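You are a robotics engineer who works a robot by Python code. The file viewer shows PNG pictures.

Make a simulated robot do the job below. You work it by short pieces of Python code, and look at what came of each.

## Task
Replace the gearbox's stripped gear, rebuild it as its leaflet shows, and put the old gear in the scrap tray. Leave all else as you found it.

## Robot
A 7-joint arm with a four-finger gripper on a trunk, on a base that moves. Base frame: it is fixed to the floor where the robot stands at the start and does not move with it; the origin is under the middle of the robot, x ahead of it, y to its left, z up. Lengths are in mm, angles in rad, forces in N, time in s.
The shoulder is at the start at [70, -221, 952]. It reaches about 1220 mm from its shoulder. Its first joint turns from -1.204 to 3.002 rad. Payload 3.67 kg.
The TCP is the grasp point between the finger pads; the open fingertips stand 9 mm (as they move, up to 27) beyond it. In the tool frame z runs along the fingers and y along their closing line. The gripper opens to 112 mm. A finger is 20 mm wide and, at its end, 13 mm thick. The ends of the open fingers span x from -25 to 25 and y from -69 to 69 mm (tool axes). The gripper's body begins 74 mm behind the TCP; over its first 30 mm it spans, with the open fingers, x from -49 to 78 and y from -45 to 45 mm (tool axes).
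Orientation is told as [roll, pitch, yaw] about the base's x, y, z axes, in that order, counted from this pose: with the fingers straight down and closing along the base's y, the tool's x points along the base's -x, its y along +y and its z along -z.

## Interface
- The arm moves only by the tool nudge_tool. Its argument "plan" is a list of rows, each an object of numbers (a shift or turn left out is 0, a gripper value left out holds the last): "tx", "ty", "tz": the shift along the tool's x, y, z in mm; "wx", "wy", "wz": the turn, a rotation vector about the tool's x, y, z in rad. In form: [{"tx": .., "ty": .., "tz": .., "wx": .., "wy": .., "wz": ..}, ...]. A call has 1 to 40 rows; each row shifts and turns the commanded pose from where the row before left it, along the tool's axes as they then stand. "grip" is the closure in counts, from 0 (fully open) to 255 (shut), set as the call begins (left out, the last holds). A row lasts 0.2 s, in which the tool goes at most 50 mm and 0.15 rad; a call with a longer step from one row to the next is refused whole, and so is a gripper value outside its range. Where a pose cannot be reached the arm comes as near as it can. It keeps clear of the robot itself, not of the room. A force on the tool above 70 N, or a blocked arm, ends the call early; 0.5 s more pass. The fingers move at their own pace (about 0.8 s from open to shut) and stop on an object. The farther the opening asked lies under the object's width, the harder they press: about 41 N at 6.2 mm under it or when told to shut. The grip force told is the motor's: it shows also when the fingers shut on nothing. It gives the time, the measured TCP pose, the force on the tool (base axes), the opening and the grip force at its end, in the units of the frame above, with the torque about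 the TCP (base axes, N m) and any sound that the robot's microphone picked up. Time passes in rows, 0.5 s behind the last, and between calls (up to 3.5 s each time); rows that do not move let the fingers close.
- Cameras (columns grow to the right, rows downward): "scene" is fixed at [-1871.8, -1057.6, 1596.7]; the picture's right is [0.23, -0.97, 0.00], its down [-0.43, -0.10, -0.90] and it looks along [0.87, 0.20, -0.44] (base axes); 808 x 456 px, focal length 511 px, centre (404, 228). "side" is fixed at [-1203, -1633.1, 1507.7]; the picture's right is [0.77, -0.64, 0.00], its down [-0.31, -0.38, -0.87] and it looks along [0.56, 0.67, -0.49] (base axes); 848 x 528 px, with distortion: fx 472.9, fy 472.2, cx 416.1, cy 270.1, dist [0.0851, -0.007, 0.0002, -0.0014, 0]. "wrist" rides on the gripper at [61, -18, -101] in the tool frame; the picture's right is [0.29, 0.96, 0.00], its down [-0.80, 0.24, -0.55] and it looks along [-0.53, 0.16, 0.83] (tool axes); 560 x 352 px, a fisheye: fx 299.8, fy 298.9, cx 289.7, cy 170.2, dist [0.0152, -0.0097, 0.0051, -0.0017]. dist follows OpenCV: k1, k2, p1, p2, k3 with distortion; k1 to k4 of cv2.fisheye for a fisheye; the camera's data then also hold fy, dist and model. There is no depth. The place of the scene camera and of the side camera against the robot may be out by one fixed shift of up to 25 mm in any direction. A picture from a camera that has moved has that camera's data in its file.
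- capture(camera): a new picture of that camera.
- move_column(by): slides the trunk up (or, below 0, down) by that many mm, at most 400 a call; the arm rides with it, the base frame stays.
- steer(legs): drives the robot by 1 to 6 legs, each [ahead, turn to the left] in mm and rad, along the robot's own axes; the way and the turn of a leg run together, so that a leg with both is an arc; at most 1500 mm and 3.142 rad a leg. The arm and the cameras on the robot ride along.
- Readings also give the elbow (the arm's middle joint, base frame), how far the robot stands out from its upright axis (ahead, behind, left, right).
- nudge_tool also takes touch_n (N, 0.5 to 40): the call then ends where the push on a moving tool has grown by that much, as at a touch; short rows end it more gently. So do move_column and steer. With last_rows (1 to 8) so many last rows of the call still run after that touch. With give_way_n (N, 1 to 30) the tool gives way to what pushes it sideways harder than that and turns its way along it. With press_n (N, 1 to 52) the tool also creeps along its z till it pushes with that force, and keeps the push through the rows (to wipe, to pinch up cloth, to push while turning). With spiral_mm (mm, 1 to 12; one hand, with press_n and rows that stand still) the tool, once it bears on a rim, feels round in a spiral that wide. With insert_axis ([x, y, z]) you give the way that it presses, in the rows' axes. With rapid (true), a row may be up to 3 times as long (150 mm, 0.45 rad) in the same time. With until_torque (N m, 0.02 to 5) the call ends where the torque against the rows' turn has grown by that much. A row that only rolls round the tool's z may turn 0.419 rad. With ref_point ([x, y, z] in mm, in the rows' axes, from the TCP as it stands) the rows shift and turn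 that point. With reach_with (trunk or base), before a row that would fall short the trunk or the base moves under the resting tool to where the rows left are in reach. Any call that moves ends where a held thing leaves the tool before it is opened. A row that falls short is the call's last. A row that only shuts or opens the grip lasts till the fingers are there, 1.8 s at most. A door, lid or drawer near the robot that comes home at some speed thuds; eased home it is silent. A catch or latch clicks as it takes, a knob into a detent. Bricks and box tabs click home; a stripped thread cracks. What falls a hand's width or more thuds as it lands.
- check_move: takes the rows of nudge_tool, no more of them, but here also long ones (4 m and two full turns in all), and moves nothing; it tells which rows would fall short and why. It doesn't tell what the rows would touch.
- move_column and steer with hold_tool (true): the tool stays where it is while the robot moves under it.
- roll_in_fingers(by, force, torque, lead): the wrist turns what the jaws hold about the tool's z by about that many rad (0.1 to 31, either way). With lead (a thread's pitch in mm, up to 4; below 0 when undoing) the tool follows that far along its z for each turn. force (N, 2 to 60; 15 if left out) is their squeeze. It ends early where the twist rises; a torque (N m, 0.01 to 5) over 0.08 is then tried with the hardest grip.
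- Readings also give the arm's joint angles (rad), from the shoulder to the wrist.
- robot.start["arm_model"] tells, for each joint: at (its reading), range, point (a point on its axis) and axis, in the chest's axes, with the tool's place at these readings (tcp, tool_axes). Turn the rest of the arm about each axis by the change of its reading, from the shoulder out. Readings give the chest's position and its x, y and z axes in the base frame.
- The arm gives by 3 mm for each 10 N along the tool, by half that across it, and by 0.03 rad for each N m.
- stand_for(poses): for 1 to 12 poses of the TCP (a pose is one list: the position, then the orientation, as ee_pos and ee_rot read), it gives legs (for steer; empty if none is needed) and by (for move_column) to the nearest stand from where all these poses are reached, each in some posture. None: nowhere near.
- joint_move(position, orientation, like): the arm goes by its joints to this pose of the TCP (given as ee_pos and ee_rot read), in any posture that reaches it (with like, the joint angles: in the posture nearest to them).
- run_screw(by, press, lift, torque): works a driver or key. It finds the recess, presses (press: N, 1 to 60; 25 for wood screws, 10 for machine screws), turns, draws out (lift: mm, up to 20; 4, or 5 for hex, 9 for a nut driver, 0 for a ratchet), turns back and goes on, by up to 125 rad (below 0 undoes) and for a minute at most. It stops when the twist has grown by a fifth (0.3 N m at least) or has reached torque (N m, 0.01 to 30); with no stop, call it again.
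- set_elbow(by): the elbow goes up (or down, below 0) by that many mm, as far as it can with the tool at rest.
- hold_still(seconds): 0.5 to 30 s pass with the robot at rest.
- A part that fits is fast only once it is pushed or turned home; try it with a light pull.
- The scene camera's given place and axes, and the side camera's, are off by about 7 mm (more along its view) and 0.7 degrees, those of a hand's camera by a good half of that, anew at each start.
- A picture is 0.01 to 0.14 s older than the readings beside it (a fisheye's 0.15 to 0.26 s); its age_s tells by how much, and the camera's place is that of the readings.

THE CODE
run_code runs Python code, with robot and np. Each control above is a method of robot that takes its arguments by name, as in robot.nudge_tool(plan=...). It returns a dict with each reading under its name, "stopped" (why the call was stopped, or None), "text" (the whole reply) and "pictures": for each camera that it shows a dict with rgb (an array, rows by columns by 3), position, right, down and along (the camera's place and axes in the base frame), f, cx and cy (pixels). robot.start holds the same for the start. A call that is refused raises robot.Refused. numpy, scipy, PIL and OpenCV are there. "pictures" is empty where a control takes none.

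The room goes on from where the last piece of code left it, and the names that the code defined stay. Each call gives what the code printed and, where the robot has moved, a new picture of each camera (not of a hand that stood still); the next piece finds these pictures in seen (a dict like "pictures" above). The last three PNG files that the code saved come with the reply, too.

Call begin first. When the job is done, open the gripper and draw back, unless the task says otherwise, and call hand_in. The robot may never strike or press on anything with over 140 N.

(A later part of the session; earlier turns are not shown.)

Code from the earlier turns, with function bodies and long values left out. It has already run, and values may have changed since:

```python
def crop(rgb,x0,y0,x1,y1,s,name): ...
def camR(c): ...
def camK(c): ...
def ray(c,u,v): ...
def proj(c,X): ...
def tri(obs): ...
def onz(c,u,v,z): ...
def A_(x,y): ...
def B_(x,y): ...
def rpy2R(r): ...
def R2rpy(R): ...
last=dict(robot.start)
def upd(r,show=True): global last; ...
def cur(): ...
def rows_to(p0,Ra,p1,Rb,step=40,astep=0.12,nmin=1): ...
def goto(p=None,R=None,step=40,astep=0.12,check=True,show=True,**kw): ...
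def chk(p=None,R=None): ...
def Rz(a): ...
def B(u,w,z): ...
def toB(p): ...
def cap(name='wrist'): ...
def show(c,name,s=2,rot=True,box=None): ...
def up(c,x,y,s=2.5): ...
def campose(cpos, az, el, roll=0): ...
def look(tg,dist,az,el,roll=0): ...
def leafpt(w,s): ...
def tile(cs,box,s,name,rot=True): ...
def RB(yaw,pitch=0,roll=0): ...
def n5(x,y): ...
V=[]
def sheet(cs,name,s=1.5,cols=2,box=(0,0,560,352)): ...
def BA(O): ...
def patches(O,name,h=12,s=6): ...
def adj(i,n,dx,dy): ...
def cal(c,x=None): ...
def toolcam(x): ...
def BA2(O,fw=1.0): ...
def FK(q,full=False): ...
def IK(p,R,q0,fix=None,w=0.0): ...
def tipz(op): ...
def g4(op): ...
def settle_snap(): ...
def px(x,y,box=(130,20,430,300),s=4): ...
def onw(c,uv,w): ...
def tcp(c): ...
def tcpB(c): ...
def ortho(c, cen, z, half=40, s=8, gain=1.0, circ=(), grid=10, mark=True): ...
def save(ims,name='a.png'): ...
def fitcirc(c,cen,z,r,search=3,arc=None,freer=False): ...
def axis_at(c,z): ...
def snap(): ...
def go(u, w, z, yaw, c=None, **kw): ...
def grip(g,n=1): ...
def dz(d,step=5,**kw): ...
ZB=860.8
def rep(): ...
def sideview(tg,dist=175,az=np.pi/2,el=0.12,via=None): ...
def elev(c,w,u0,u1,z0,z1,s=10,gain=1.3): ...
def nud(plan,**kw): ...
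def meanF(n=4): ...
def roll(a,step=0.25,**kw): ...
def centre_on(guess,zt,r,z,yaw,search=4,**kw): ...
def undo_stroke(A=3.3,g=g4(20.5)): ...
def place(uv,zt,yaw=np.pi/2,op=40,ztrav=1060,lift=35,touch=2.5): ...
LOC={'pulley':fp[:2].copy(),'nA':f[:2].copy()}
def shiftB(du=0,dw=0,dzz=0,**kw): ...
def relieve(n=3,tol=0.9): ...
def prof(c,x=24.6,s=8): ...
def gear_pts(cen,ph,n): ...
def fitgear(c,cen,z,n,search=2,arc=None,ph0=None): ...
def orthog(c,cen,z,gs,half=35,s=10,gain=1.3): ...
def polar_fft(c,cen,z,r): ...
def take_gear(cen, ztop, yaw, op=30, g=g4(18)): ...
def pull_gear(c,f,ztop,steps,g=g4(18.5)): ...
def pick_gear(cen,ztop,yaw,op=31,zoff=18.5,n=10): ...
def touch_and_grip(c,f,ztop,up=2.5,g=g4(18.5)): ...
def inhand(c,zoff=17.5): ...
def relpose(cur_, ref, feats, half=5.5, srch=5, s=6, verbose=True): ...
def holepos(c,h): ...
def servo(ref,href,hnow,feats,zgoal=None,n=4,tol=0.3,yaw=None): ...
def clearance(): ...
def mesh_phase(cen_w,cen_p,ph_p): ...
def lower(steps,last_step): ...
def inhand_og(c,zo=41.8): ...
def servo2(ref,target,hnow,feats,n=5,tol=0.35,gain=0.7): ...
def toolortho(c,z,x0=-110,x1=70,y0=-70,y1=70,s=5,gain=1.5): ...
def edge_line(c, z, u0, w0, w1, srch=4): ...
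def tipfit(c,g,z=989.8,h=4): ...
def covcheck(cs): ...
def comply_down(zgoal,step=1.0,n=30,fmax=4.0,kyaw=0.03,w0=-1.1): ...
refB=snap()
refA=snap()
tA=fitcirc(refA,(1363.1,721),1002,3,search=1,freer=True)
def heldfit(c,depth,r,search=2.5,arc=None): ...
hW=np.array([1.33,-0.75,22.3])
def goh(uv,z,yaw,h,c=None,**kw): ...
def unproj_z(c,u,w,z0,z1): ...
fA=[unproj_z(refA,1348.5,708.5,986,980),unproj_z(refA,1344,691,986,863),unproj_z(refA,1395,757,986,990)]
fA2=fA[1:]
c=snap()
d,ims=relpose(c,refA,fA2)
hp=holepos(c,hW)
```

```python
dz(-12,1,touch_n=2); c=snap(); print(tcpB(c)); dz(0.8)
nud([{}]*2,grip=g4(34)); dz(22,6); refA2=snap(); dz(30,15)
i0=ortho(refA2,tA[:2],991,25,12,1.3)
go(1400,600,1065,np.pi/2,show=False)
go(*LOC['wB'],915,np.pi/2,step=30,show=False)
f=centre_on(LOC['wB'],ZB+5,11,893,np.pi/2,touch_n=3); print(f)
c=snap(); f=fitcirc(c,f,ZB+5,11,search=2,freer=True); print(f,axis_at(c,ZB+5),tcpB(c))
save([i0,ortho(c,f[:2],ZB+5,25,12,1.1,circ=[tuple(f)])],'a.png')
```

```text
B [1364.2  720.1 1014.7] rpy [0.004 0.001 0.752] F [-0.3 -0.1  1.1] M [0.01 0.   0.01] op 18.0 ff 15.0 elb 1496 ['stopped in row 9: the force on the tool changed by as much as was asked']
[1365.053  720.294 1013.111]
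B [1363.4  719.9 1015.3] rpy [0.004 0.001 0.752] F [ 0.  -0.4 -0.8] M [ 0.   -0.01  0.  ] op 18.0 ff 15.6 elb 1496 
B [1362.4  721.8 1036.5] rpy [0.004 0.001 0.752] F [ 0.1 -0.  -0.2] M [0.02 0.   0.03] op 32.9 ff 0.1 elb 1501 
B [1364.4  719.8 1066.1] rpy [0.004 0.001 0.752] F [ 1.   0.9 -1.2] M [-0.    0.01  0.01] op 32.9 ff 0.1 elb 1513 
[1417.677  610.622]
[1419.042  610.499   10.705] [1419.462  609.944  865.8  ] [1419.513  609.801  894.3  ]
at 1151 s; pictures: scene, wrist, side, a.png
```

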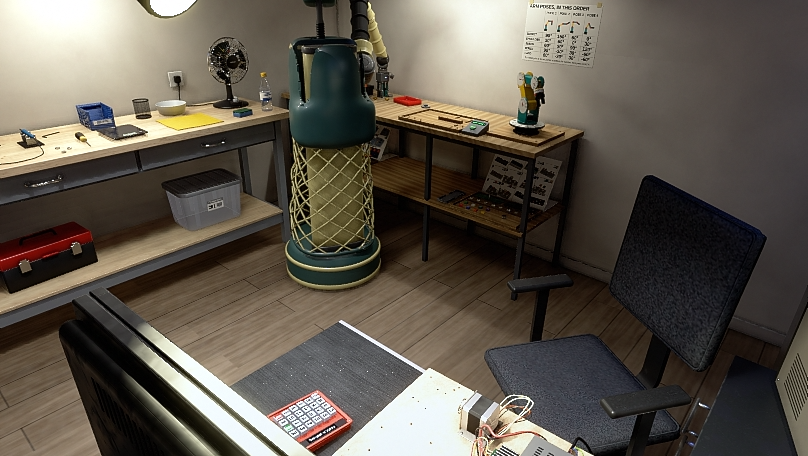

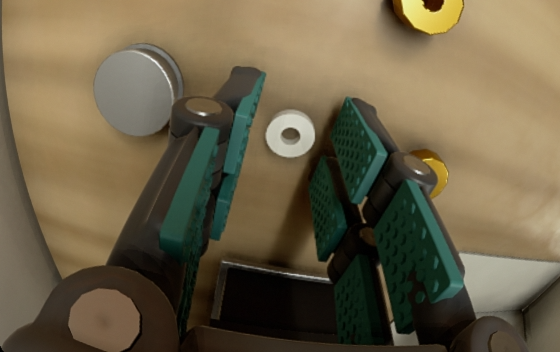

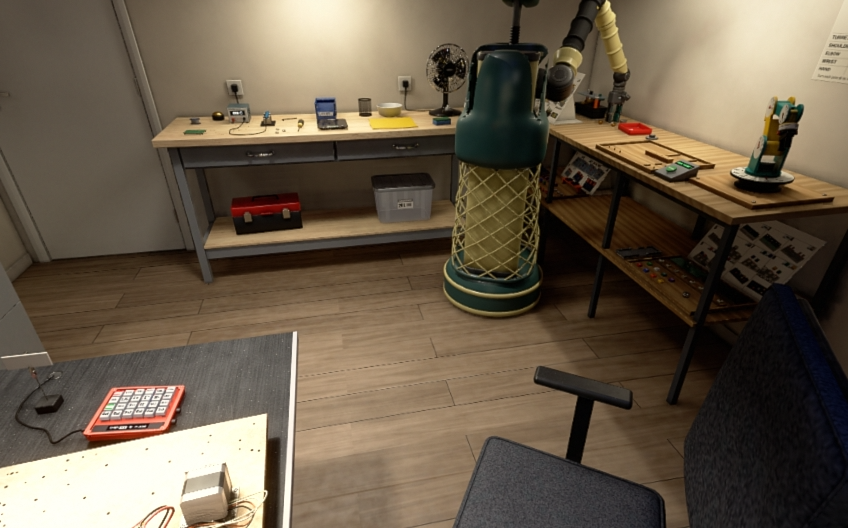

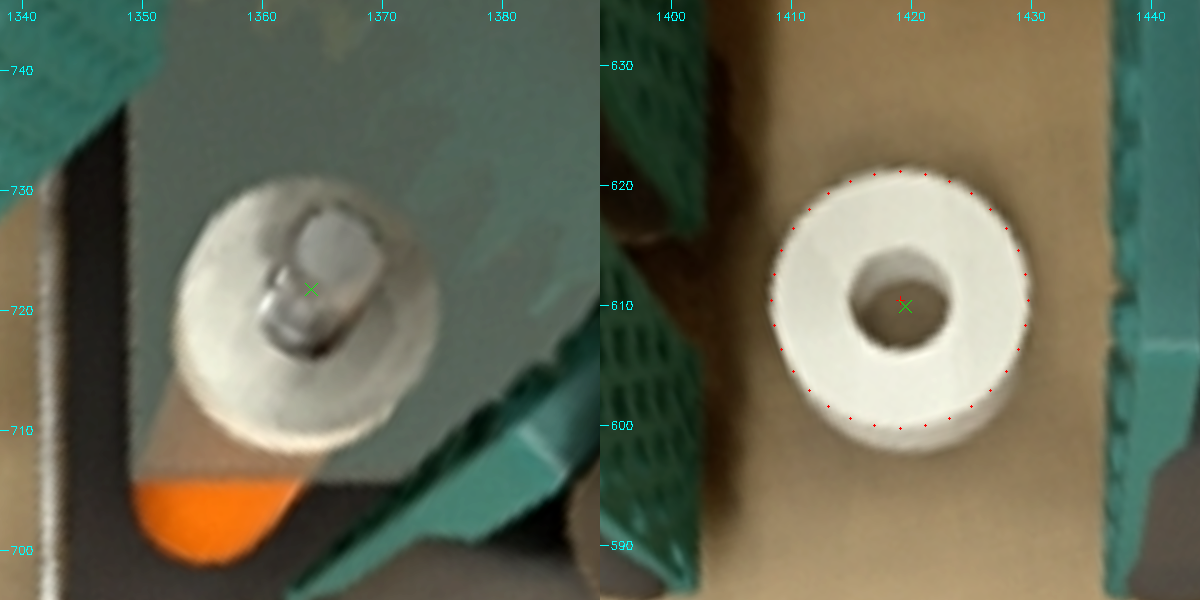

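```python
dz(-10,1,touch_n=2); t=snap(); print('touch',tcpB(t))
dz(0.9)
grip(g4(15),3); dz(4,2); dz(30,10); c=snap()
h,f,z=heldfit(c,22.3,4.3,search=2); h2,f2,_=heldfit(c,22.3,11,search=2); print(h.round(2),f[2].round(2),h2.round(2),f2[2].round(2))
i0=ortho(c,f[:2],z,16,15,1.2,circ=[tuple(f),tuple(f2)])
hW=h.copy()
assert 17<last['opening']<20
tB=np.array([1415.25,919.85])
go(1400,600,1065,0.75,show=False)
goh(tB,1065,0.75,hW,show=False); print(clearance())
c=snap(); goh(tB,1034.5,0.75,hW,c,step=6,show=False,touch_n=3)
c=snap(); print(tcpB(c),holepos(c,hW))
save([i0],'b.png')
save([ortho(refB,(1395,900),986,55,8,1.4),ortho(c,(1395,900),986,55,8,1.4)],'a.png')
```

```text
B [1418.5  609.4  887.7] rpy [ 0.004 -0.005  1.562] F [-0.9 -0.3 -0.7] M [ 0.04  0.02 -0.03] op 32.9 ff 0.0 elb 1486 ['stopped in row 9: the force on the tool changed by as much as was asked']
touch [1419.613  610.672  886.66 ]
B [1418.6  609.4  887.8] rpy [ 0.004 -0.006  1.562] F [-0.1  0.   0.8] M [-0.01  0.04  0.01] op 32.9 ff 0.1 elb 1486 
B [1418.5  610.1  888.1] rpy [ 0.004 -0.006  1.562] F [-0.6  0.2 -0.4] M [-0.04  0.01  0.02] op 18.4 ff 16.0 elb 1486 ['mean force: [-0.21, -0.14, 0.39]']
B [1418.7  609.8  892.5] rpy [ 0.004 -0.006  1.562] F [ 0.2 -0.3 -0.4] M [-0.01  0.03  0.02] op 18.4 ff 15.8 elb 1487 
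B [1419.1  609.6  923.4] rpy [ 0.004 -0.006  1.562] F [0.5 0.1 0.5] M [-0.01  0.   -0.02] op 18.4 ff 15.6 elb 1508 
[ 1.22 -0.59 22.29] 4.24 [ 1.41 -1.16 22.29] 11.08
196
[1416.791  922.863 1035.04 ] [1416.32   921.626 1012.747]
at 1166 s; pictures: scene, wrist, side, b.png, a.png
```

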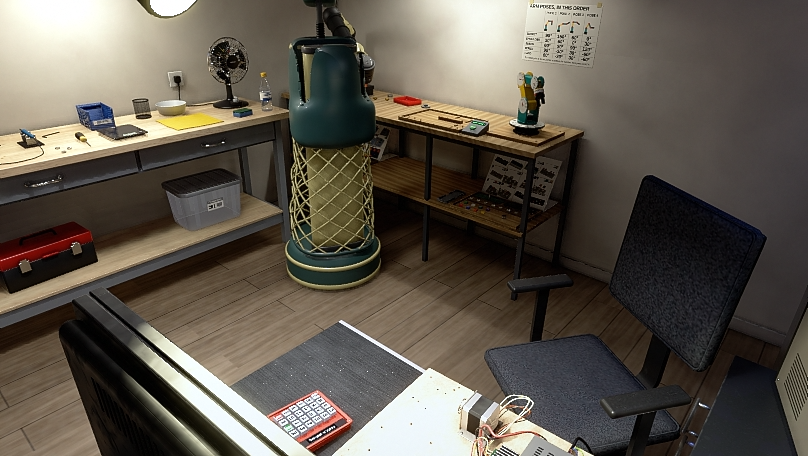

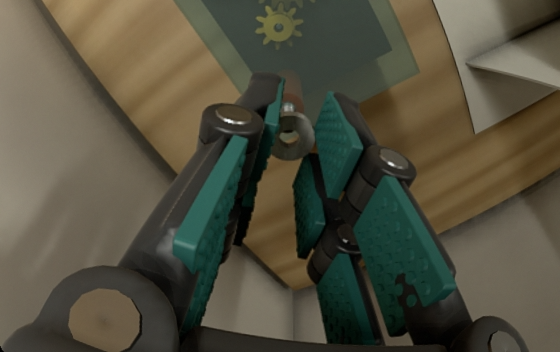

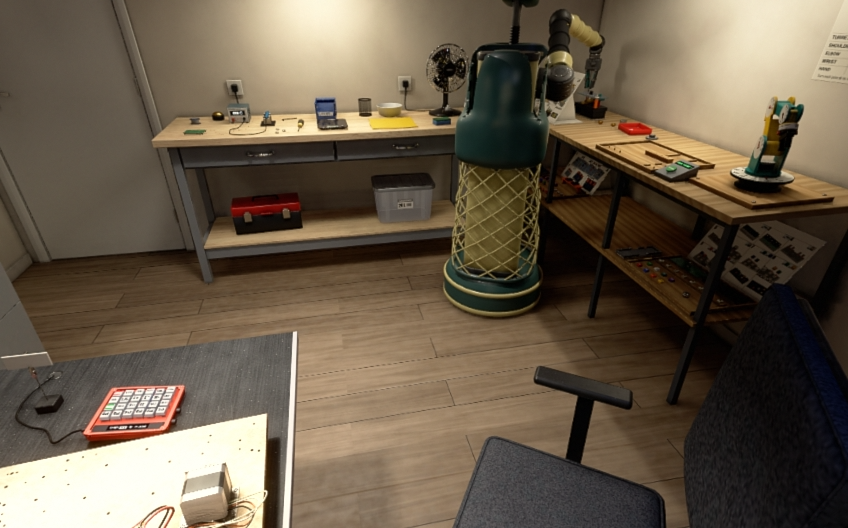

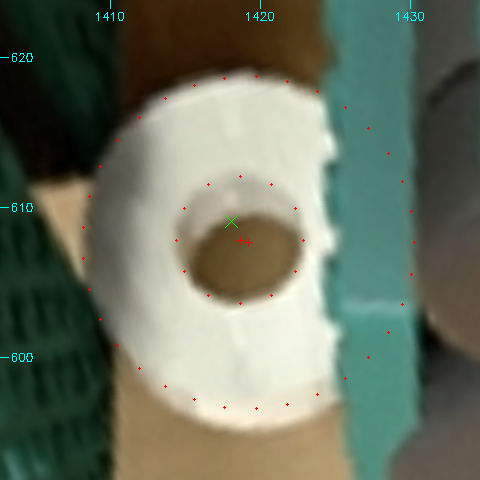

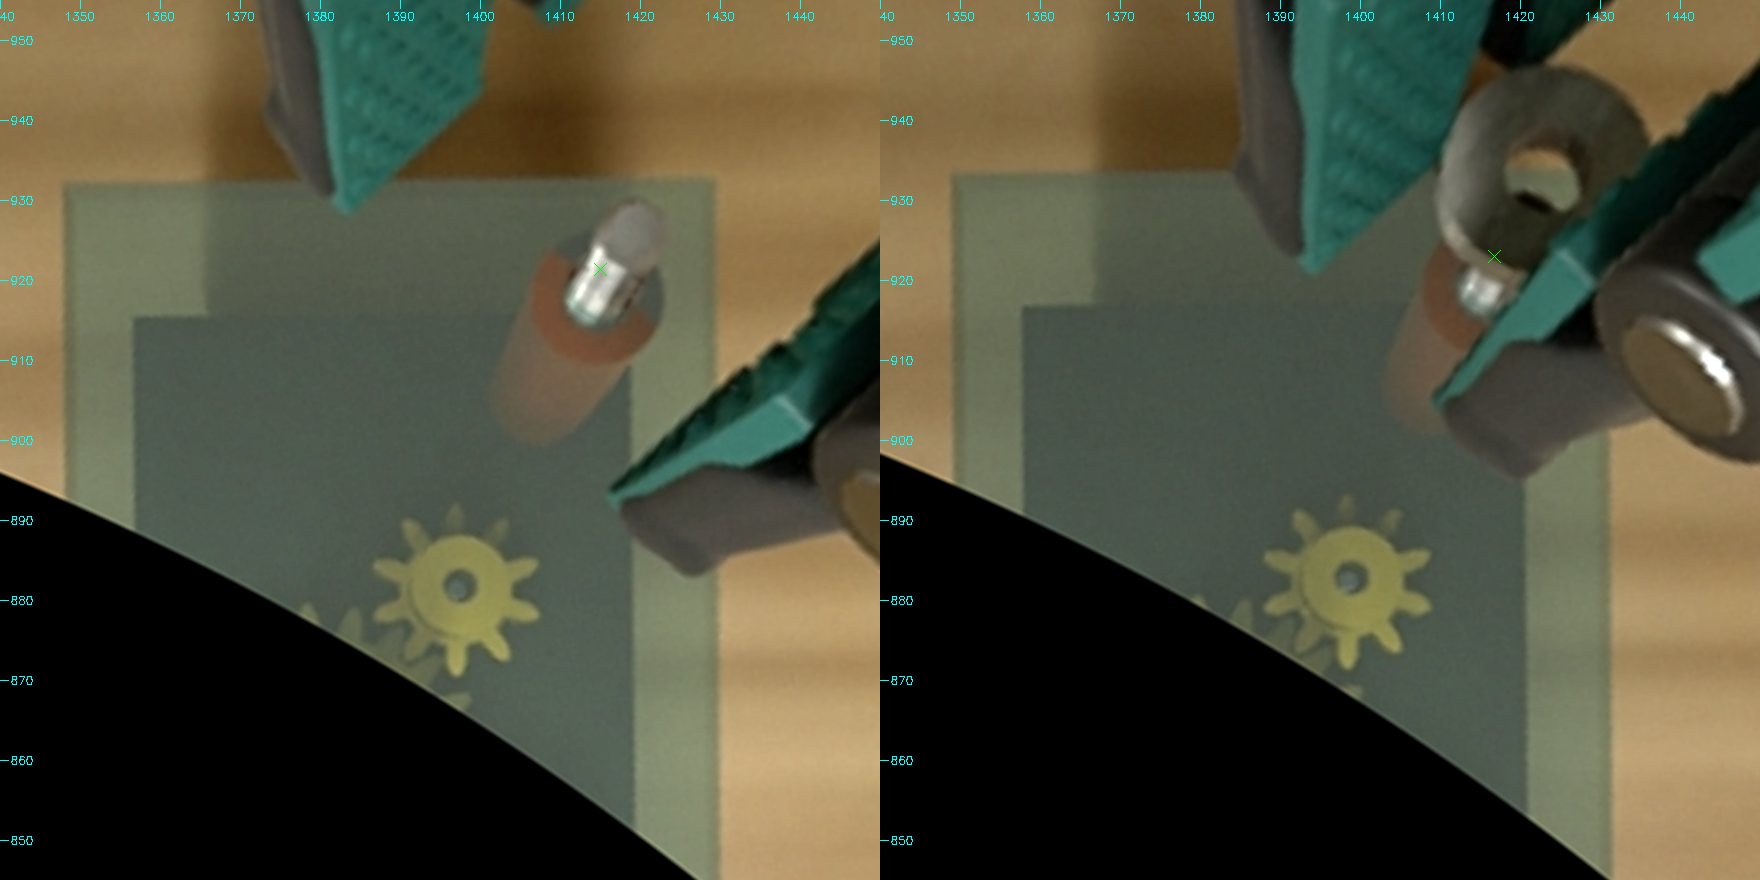

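```python
fB=[unproj_z(refB,1397.3,881.7,986,945),unproj_z(refB,1348,932,986,984),unproj_z(refB,1356.7,915.5,986,925)]
c,ims=servo2(refB,[tB[0],tB[1],1010],hW,fB,n=4)
dz(-3.5,1,touch_n=2); c=snap(); d,ims=relpose(c,refB,fB); hp=holepos(c,hW); print(hp,tB+d[:2]-hp[:2])
save([ortho(c,tB[:2],1002+d[2],16,25,1.6,circ=[(tB[0]+d[0],tB[1]+d[1],3),(hp[0],hp[1],4.2)])],'a.png')
```

```text
feat (1401, 885, 945) 1.47 0.91 ncc 0.98
  feat (1347, 933, 984) 1.16 1.18 ncc 0.99
  feat (1344, 936, 925) 1.21 1.03 ncc 0.99
  d [1.37 0.87 0.62] res [-0.05  0.01  0.03 -0.04  0.02  0.04  0.12]
err [ 0.3  -0.91 -2.13] d [1.37 0.87 0.62] tcp [1416.8  922.9 1035. ] rpy [ 0.    -0.001  0.749]
err [ 0.3  -0.9  -2.09] d [1.38 0.88 0.55] tcp [1416.8  922.9 1034.9] rpy [ 0.    -0.001  0.749]
err [-0.03  0.45 -2.64] d [2.19 1.93 0.05] tcp [1417.9  922.5 1035. ] rpy [ 0.001 -0.002  0.749]
err [-0.05  0.45 -2.64] d [2.16 1.92 0.06] tcp [1417.9  922.5 1035. ] rpy [ 0.001 -0.002  0.749]
B [1416.6  921.9 1033.8] rpy [ 0.002 -0.001  0.748] F [ 0.5  0.7 -0.2] M [-0.01  0.   -0.03] op 18.4 ff 15.5 elb 1383 
  feat (1401, 885, 945) 1.3 1.41 ncc 0.98
  feat (1347, 933, 984) 0.96 1.65 ncc 0.99
  feat (1344, 936, 925) 1.04 1.67 ncc 0.99
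  d [1.19 1.39 0.64] res [-0.06  0.04  0.05  0.03  0.01 -0.07  0.13]
[1416.171  921.041 1010.301] [0.268 0.202]
at 1173 s; pictures: scene, wrist, side, a.png
```

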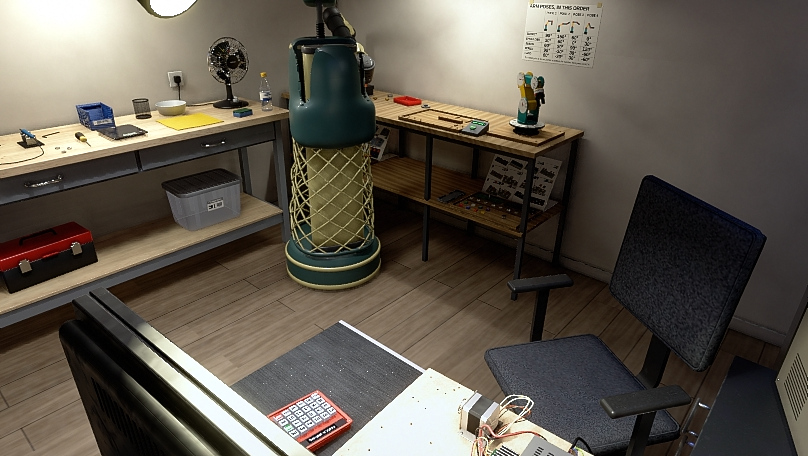

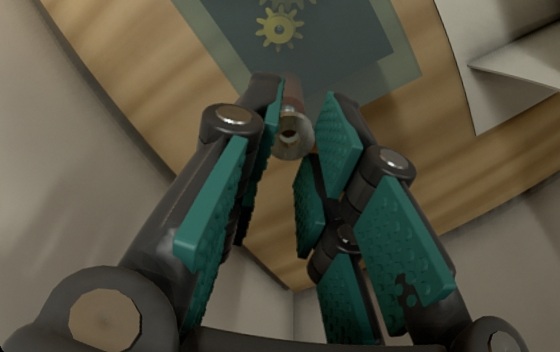

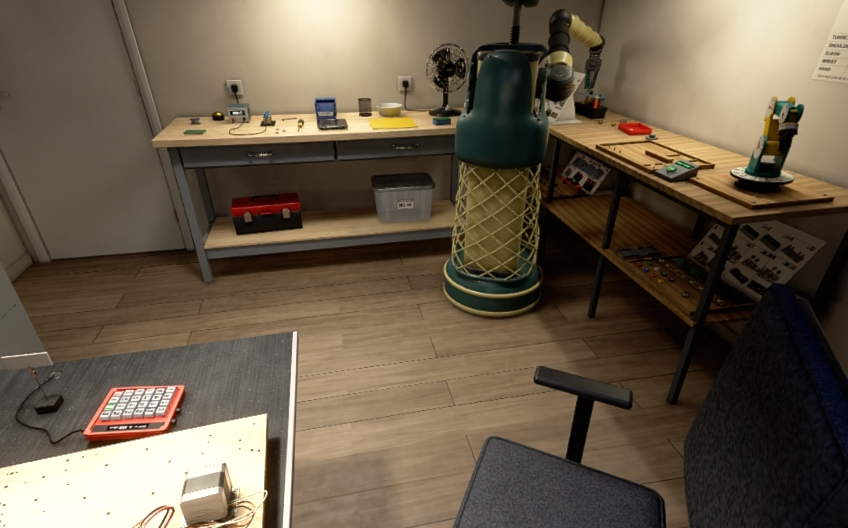

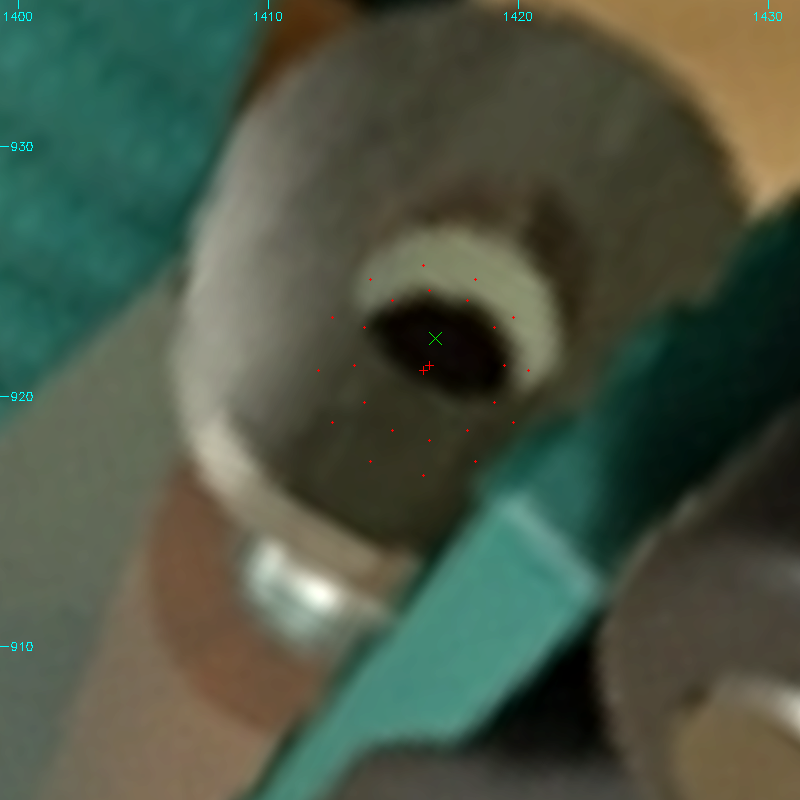

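```python
dz(-3,1,touch_n=2); comply_down(1022,step=1.2,n=14,fmax=3.0,w0=0)
c=snap(); d,ims=relpose(c,refB,fB); hp=holepos(c,hW); print(hp,tB+d[:2]-hp[:2])
save([ortho(c,tB[:2],1002+d[2],16,25,1.6,circ=[(tB[0]+d[0],tB[1]+d[1],3),(hp[0],hp[1],4.2)])],'a.png')
```

```text
B [1416.   921.2 1029.9] rpy [0.002 0.001 0.748] F [-0.   0.1  0.2] M [-0.   -0.01  0.  ] op 18.4 ff 15.5 elb 1386 
0 z 1029.6 F [-0.1  0.   0. ] M [-0.01 -0.   -0.04]
1 z 1028.7 F [ 0.1 -0.  -0.2] M [ 0.02 -0.01  0.01]
2 z 1027.1 F [-0.1  0.1 -0.1] M [-0.02 -0.01  0.02]
3 z 1024.7 F [ 0.  -0.4  0. ] M [-0.02 -0.02  0.01]
4 z 1022.8 F [-0.1  0.1  0.2] M [0.02 0.   0.01]
5 z 1022.5 F [-0.  0.  0.] M [ 0.   -0.02  0.01]
6 z 1021.9 F [ 0.5 -0.1  0.5] M [ 0.01 -0.    0.04]
  feat (1401, 885, 945) 0.32 0.94 ncc 0.98
  feat (1347, 933, 984) -0.05 1.28 ncc 0.96
  feat (1344, 936, 925) -0.12 1.46 ncc 0.99
  d [0.18 0.97 0.83] res [-0.07  0.1  -0.03  0.1   0.11 -0.2   0.17]
[1416.204  920.573  999.504] [-0.779  0.245]
at 1183 s; pictures: scene, wrist, side, a.png
```

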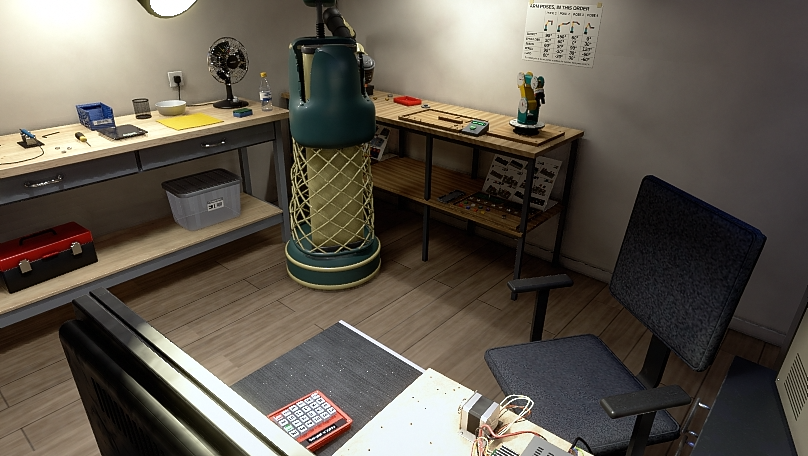

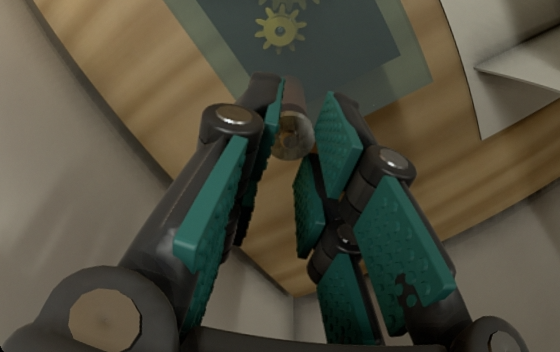

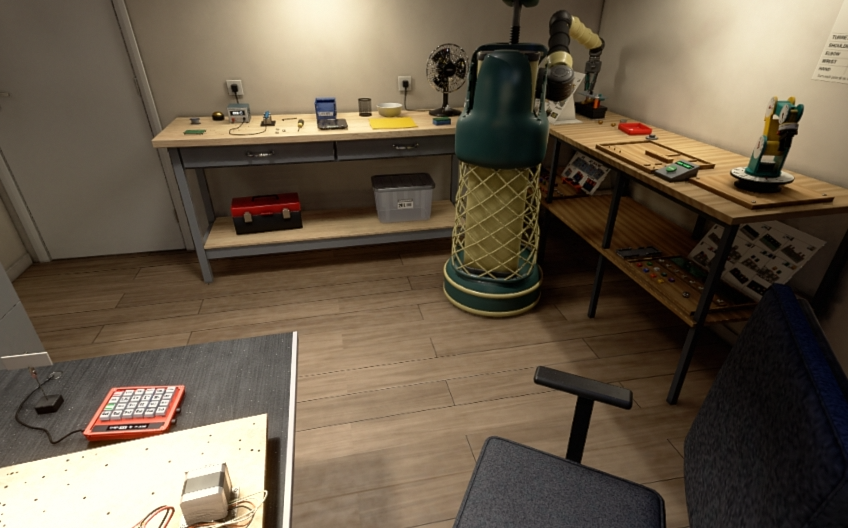

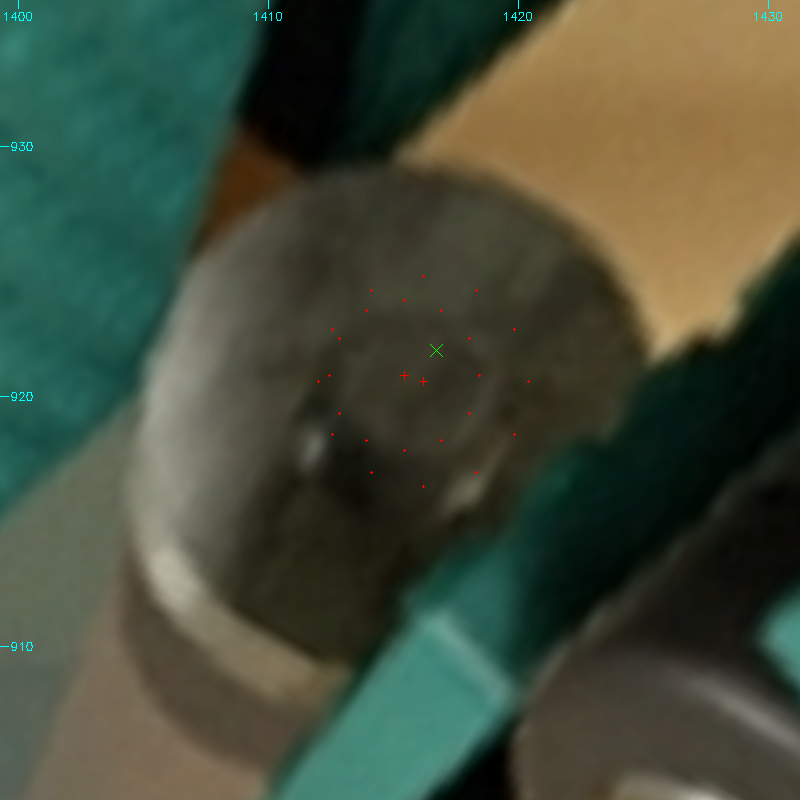

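```python
dz(-12,1,touch_n=2); c=snap(); print(tcpB(c))
assert tcpB(c)[2]<1016.5
dz(0.8)
nud([{}]*2,grip=g4(34)); dz(22,6); refB2=snap(); dz(30,15)
i0=ortho(refB2,tB[:2],991,25,12,1.3)
go(1400,600,1065,np.pi/2,show=False,grip=g4(40))
go(*LOC['nA'],922,np.pi/2,step=30,show=False)
f=centre_on(LOC['nA'],ZB+13.4,13.3,896,np.pi/2,touch_n=3); print(f)
c=snap(); f=fitcirc(c,f,ZB+13.4,13.3,search=2,freer=True); print(f,axis_at(c,ZB+13.4),tcpB(c))
save([i0,ortho(c,f[:2],ZB+13.4,25,12,1.1,circ=[tuple(f)])],'a.png')
sheet([V[37],V[38],V[39],V[40],V[45],V[46]],'b.png',1.6)
```

```text
B [1417.7  922.7 1014.2] rpy [ 0.002 -0.003  0.749] F [-0.9 -0.2  2.2] M [-0.01  0.03 -0.01] op 18.4 ff 15.7 elb 1377 ['stopped in row 10: the force on the tool changed by as much as was asked']
[1417.398  922.788 1014.375]
B [1417.1  920.  1015.3] rpy [ 0.004 -0.003  0.748] F [-0.2 -0.5  0. ] M [ 0.01 -0.03  0.03] op 18.4 ff 15.8 elb 1381 
B [1415.7  921.1 1037.1] rpy [ 0.001 -0.003  0.747] F [-0.3 -0.6  0.3] M [0.02 0.   0.01] op 33.6 ff 0.0 elb 1387 
B [1416.4  919.7 1065.7] rpy [ 0.001 -0.003  0.747] F [0.3 0.6 0.8] M [-0.01  0.02  0.01] op 33.6 ff 0.1 elb 1401 
[1385.698  534.937]
[1385.861  534.22    13.015] [1385.126  535.804  874.2  ] [1385.223  535.851  894.607]
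at 1199 s; pictures: scene, wrist, side, a.png, b.png
```

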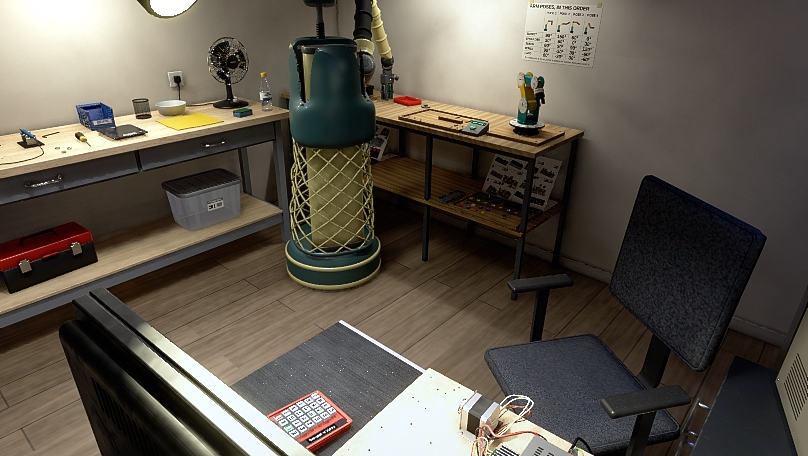

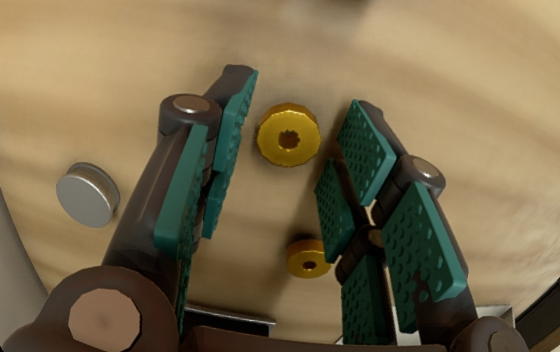

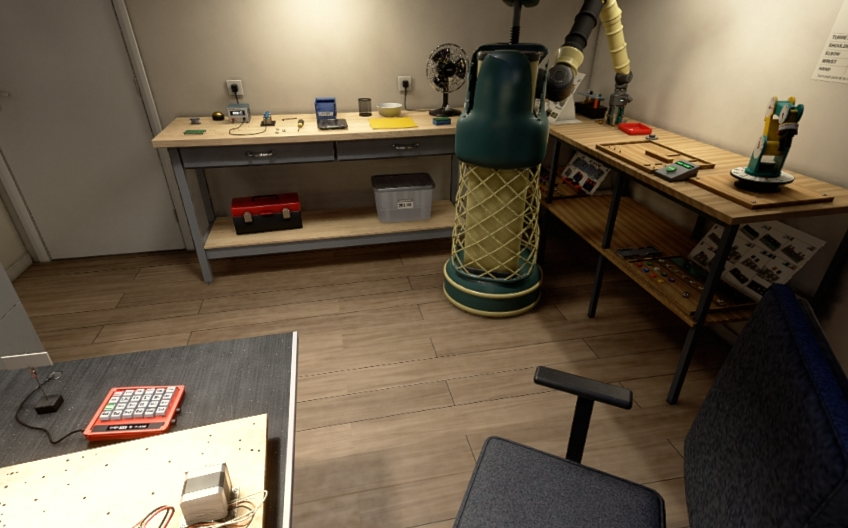

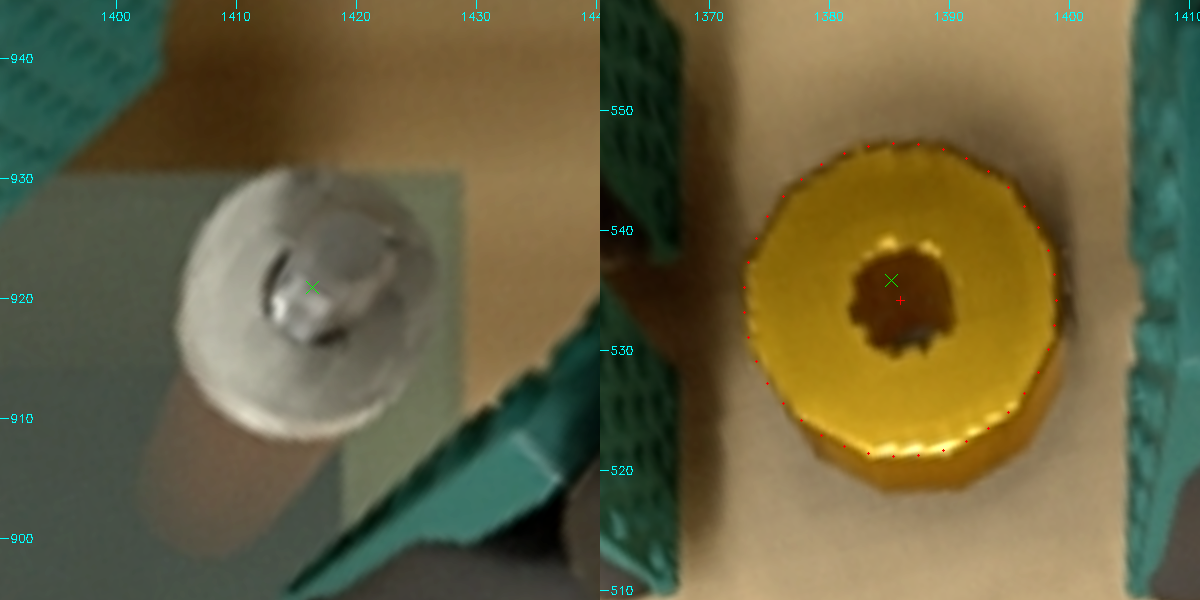

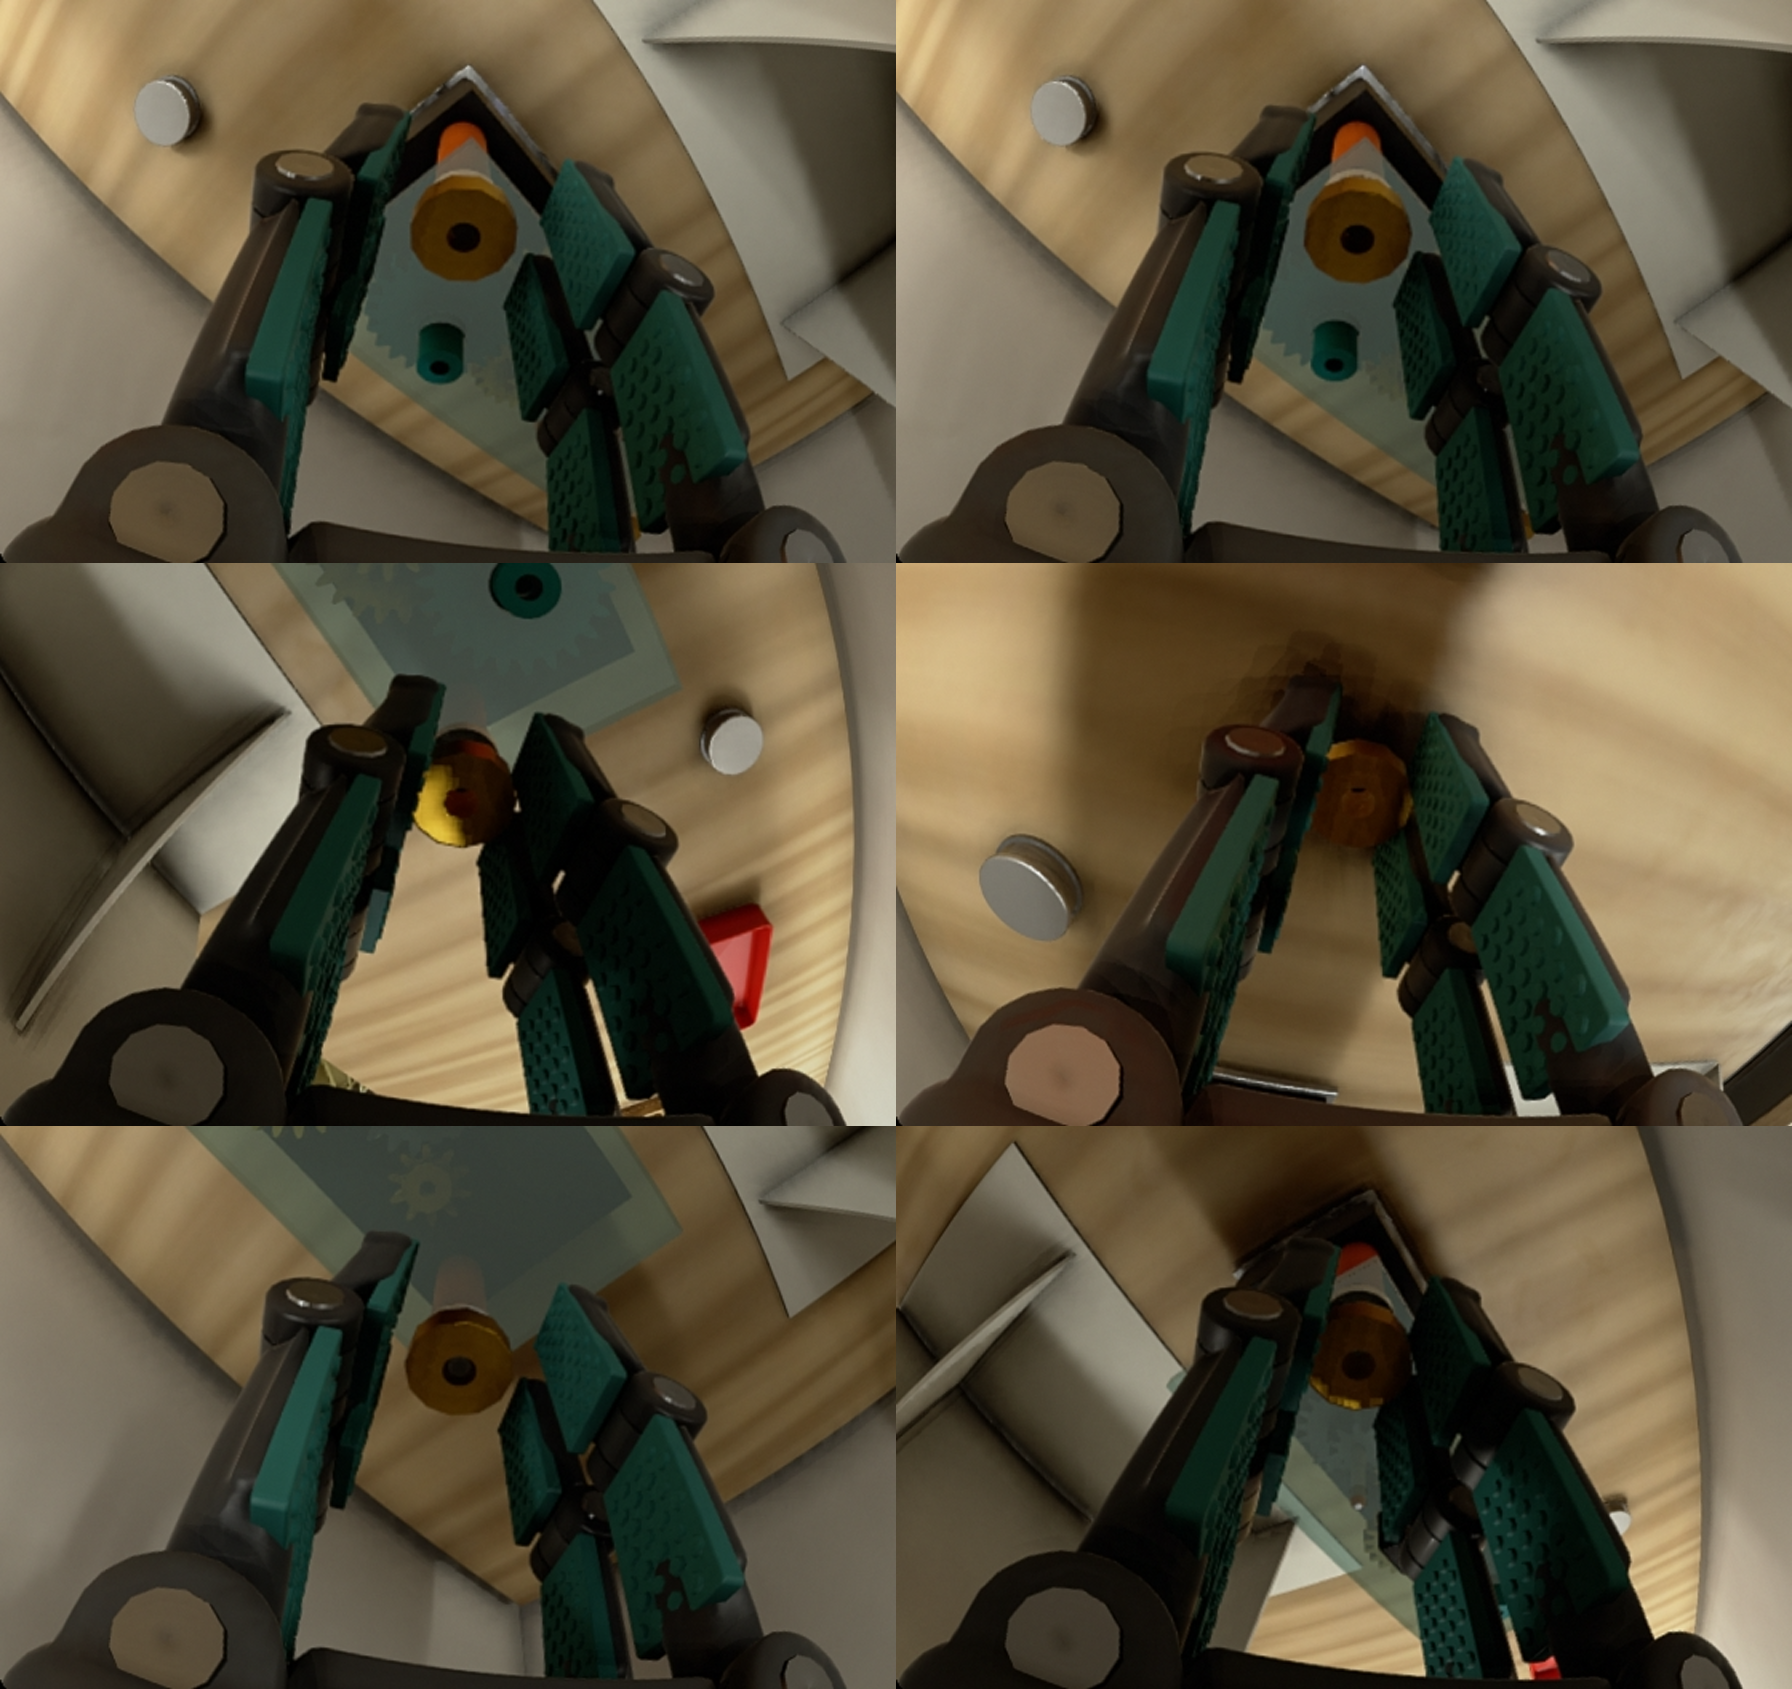

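```python
def centre_fine(f,zt,r,tol=0.45,n=4,want=np.array([-0.1,-0.4,0])):
    for i in range(n):
        c=snap(); f=fitcirc(c,f[:2],zt,r,search=2.5,freer=True); R=tcp(c)[1]
        d=f[:2]-axis_at(c,zt)[:2]-toB(R@want)[:2]; print('off',d.round(2),'r',f[2].round(2),tcpB(c).round(1))
        if np.hypot(*d)<tol or i==n-1: break
        shiftB(*(d*(1 if np.hypot(*d)>1.2 else 0.8)))
    return c,f
shiftB(0.4,-1.6)
dz(-11,1,touch_n=2); t=snap(); print('touch',tcpB(t)); dz(1.5)
zt=tcpB(snap())[2]-27-1.2+13.4
c,f=centre_fine(f,zt,13.2)
save([ortho(c,f[:2],zt,25,12,1.1,circ=[tuple(f)])],'a.png')
```

```text
B [1384.5  534.6  886.9] rpy [0.007 0.    1.565] F [-0.3 -0.4 -0.6] M [ 0.03 -0.02 -0.01] op 39.8 ff 0.1 elb 1519 ['stopped in row 10: the force on the tool changed by as much as was asked']
touch [1383.105  535.456  886.792]
B [1384.9  533.9  889.5] rpy [0.007 0.    1.565] F [-0.3  0.1  0.2] M [ 0.   -0.04 -0.01] op 39.8 ff 0.2 elb 1517 
off [0.52 0.1 ] r 13.15 [1384.9  534.4  887.3]
off [0.49 0.26] r 13.32 [1383.2  536.6  889.4]
off [0.04 0.39] r 13.37 [1383.7  536.5  889.9]
at 1208 s; pictures: scene, wrist, side, a.png
```

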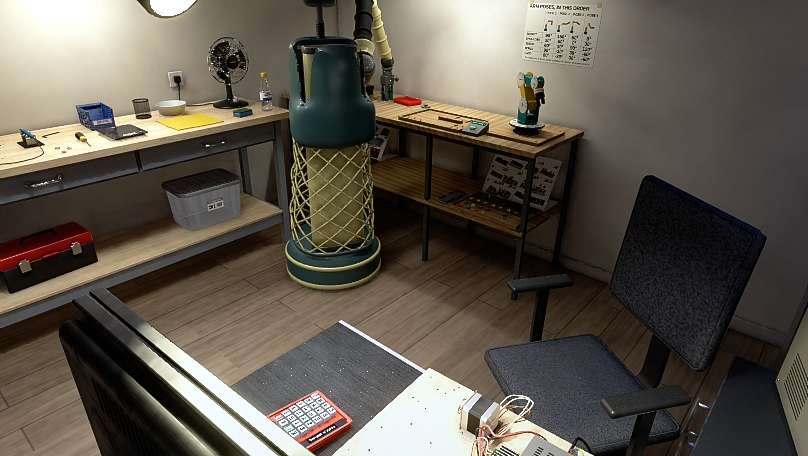

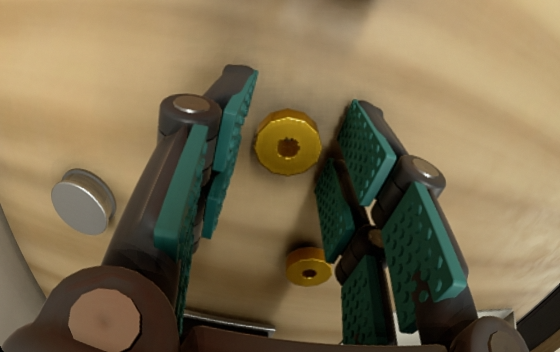

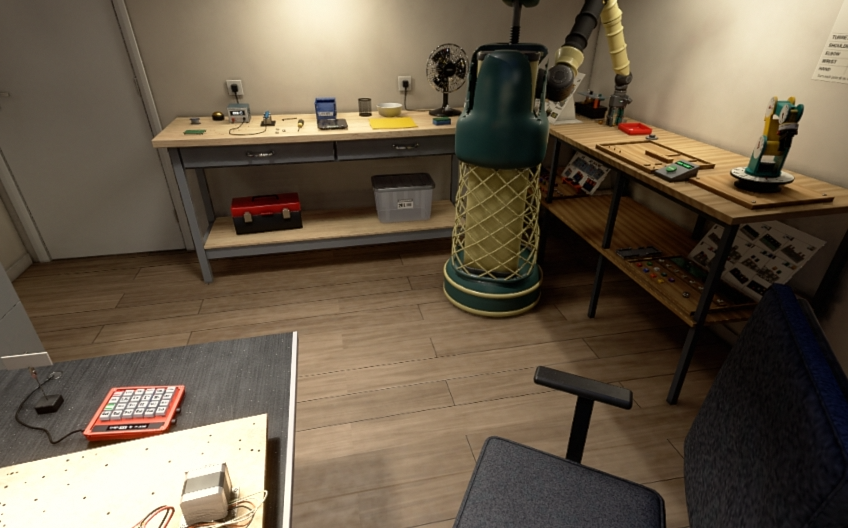

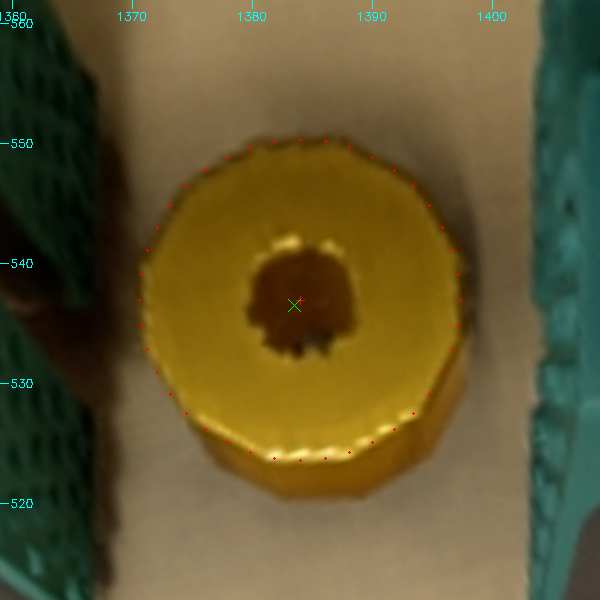

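```python
grip(g4(20.5),3); dz(4,2); dz(30,10); c=snap()
ims=[]
for cc in [V[39],V[46],c]:
    h,f,z=heldfit(cc,14.8,13.2,search=2); h2,f2,_=heldfit(cc,14.8,4.3,search=2); print(h.round(2),f[2].round(2),h2.round(2),f2[2].round(2))
    ims.append(ortho(cc,f[:2],z,18,15,1.4,circ=[tuple(f),tuple(f2)]))
save(ims,'b.png')
hN=h.copy()
assert 22<last['opening']<27
go(1400,600,1068,0.75,show=False)
goh(tA,1055,0.75,hN,show=False)
c=snap(); goh(tA,1035,0.75,hN,c,step=6,show=False,touch_n=3)
c=snap(); print(tcpB(c),holepos(c,hN))
save([ortho(refA2,(1375,730),986,45,10,1.4),ortho(c,(1375,730),986,45,10,1.4)],'a.png')
```

```text
B [1385.3  534.   890.1] rpy [ 0.002 -0.006  1.574] F [-0.  -0.6 -0.1] M [ 0.01 -0.   -0.01] op 24.1 ff 16.2 elb 1520 ['mean force: [0.06, 0.12, -0.11]']
B [1385.2  534.7  893.4] rpy [ 0.002 -0.006  1.574] F [-0.8 -0.2  0. ] M [0.02 0.05 0.01] op 24.1 ff 15.3 elb 1522 
B [1385.8  534.2  923.5] rpy [ 0.002 -0.006  1.574] F [-0.4  0.5 -0.5] M [-0.    0.01  0.02] op 24.1 ff 15.8 elb 1538 
[ 0.21  0.6  14.8 ] 13.02 [ 0.08 -0.82 14.8 ] 4.27
[ 0.54 -0.16 14.8 ] 12.98 [ 0.33 -0.5  14.8 ] 4.15
[ 0.14 -0.57 14.8 ] 13.34 [ 0.62 -0.5  14.8 ] 4.47
[1362.732  720.73  1033.53 ] [1363.079  720.233 1018.732]
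at 1219 s; pictures: scene, wrist, side, b.png, a.png
```

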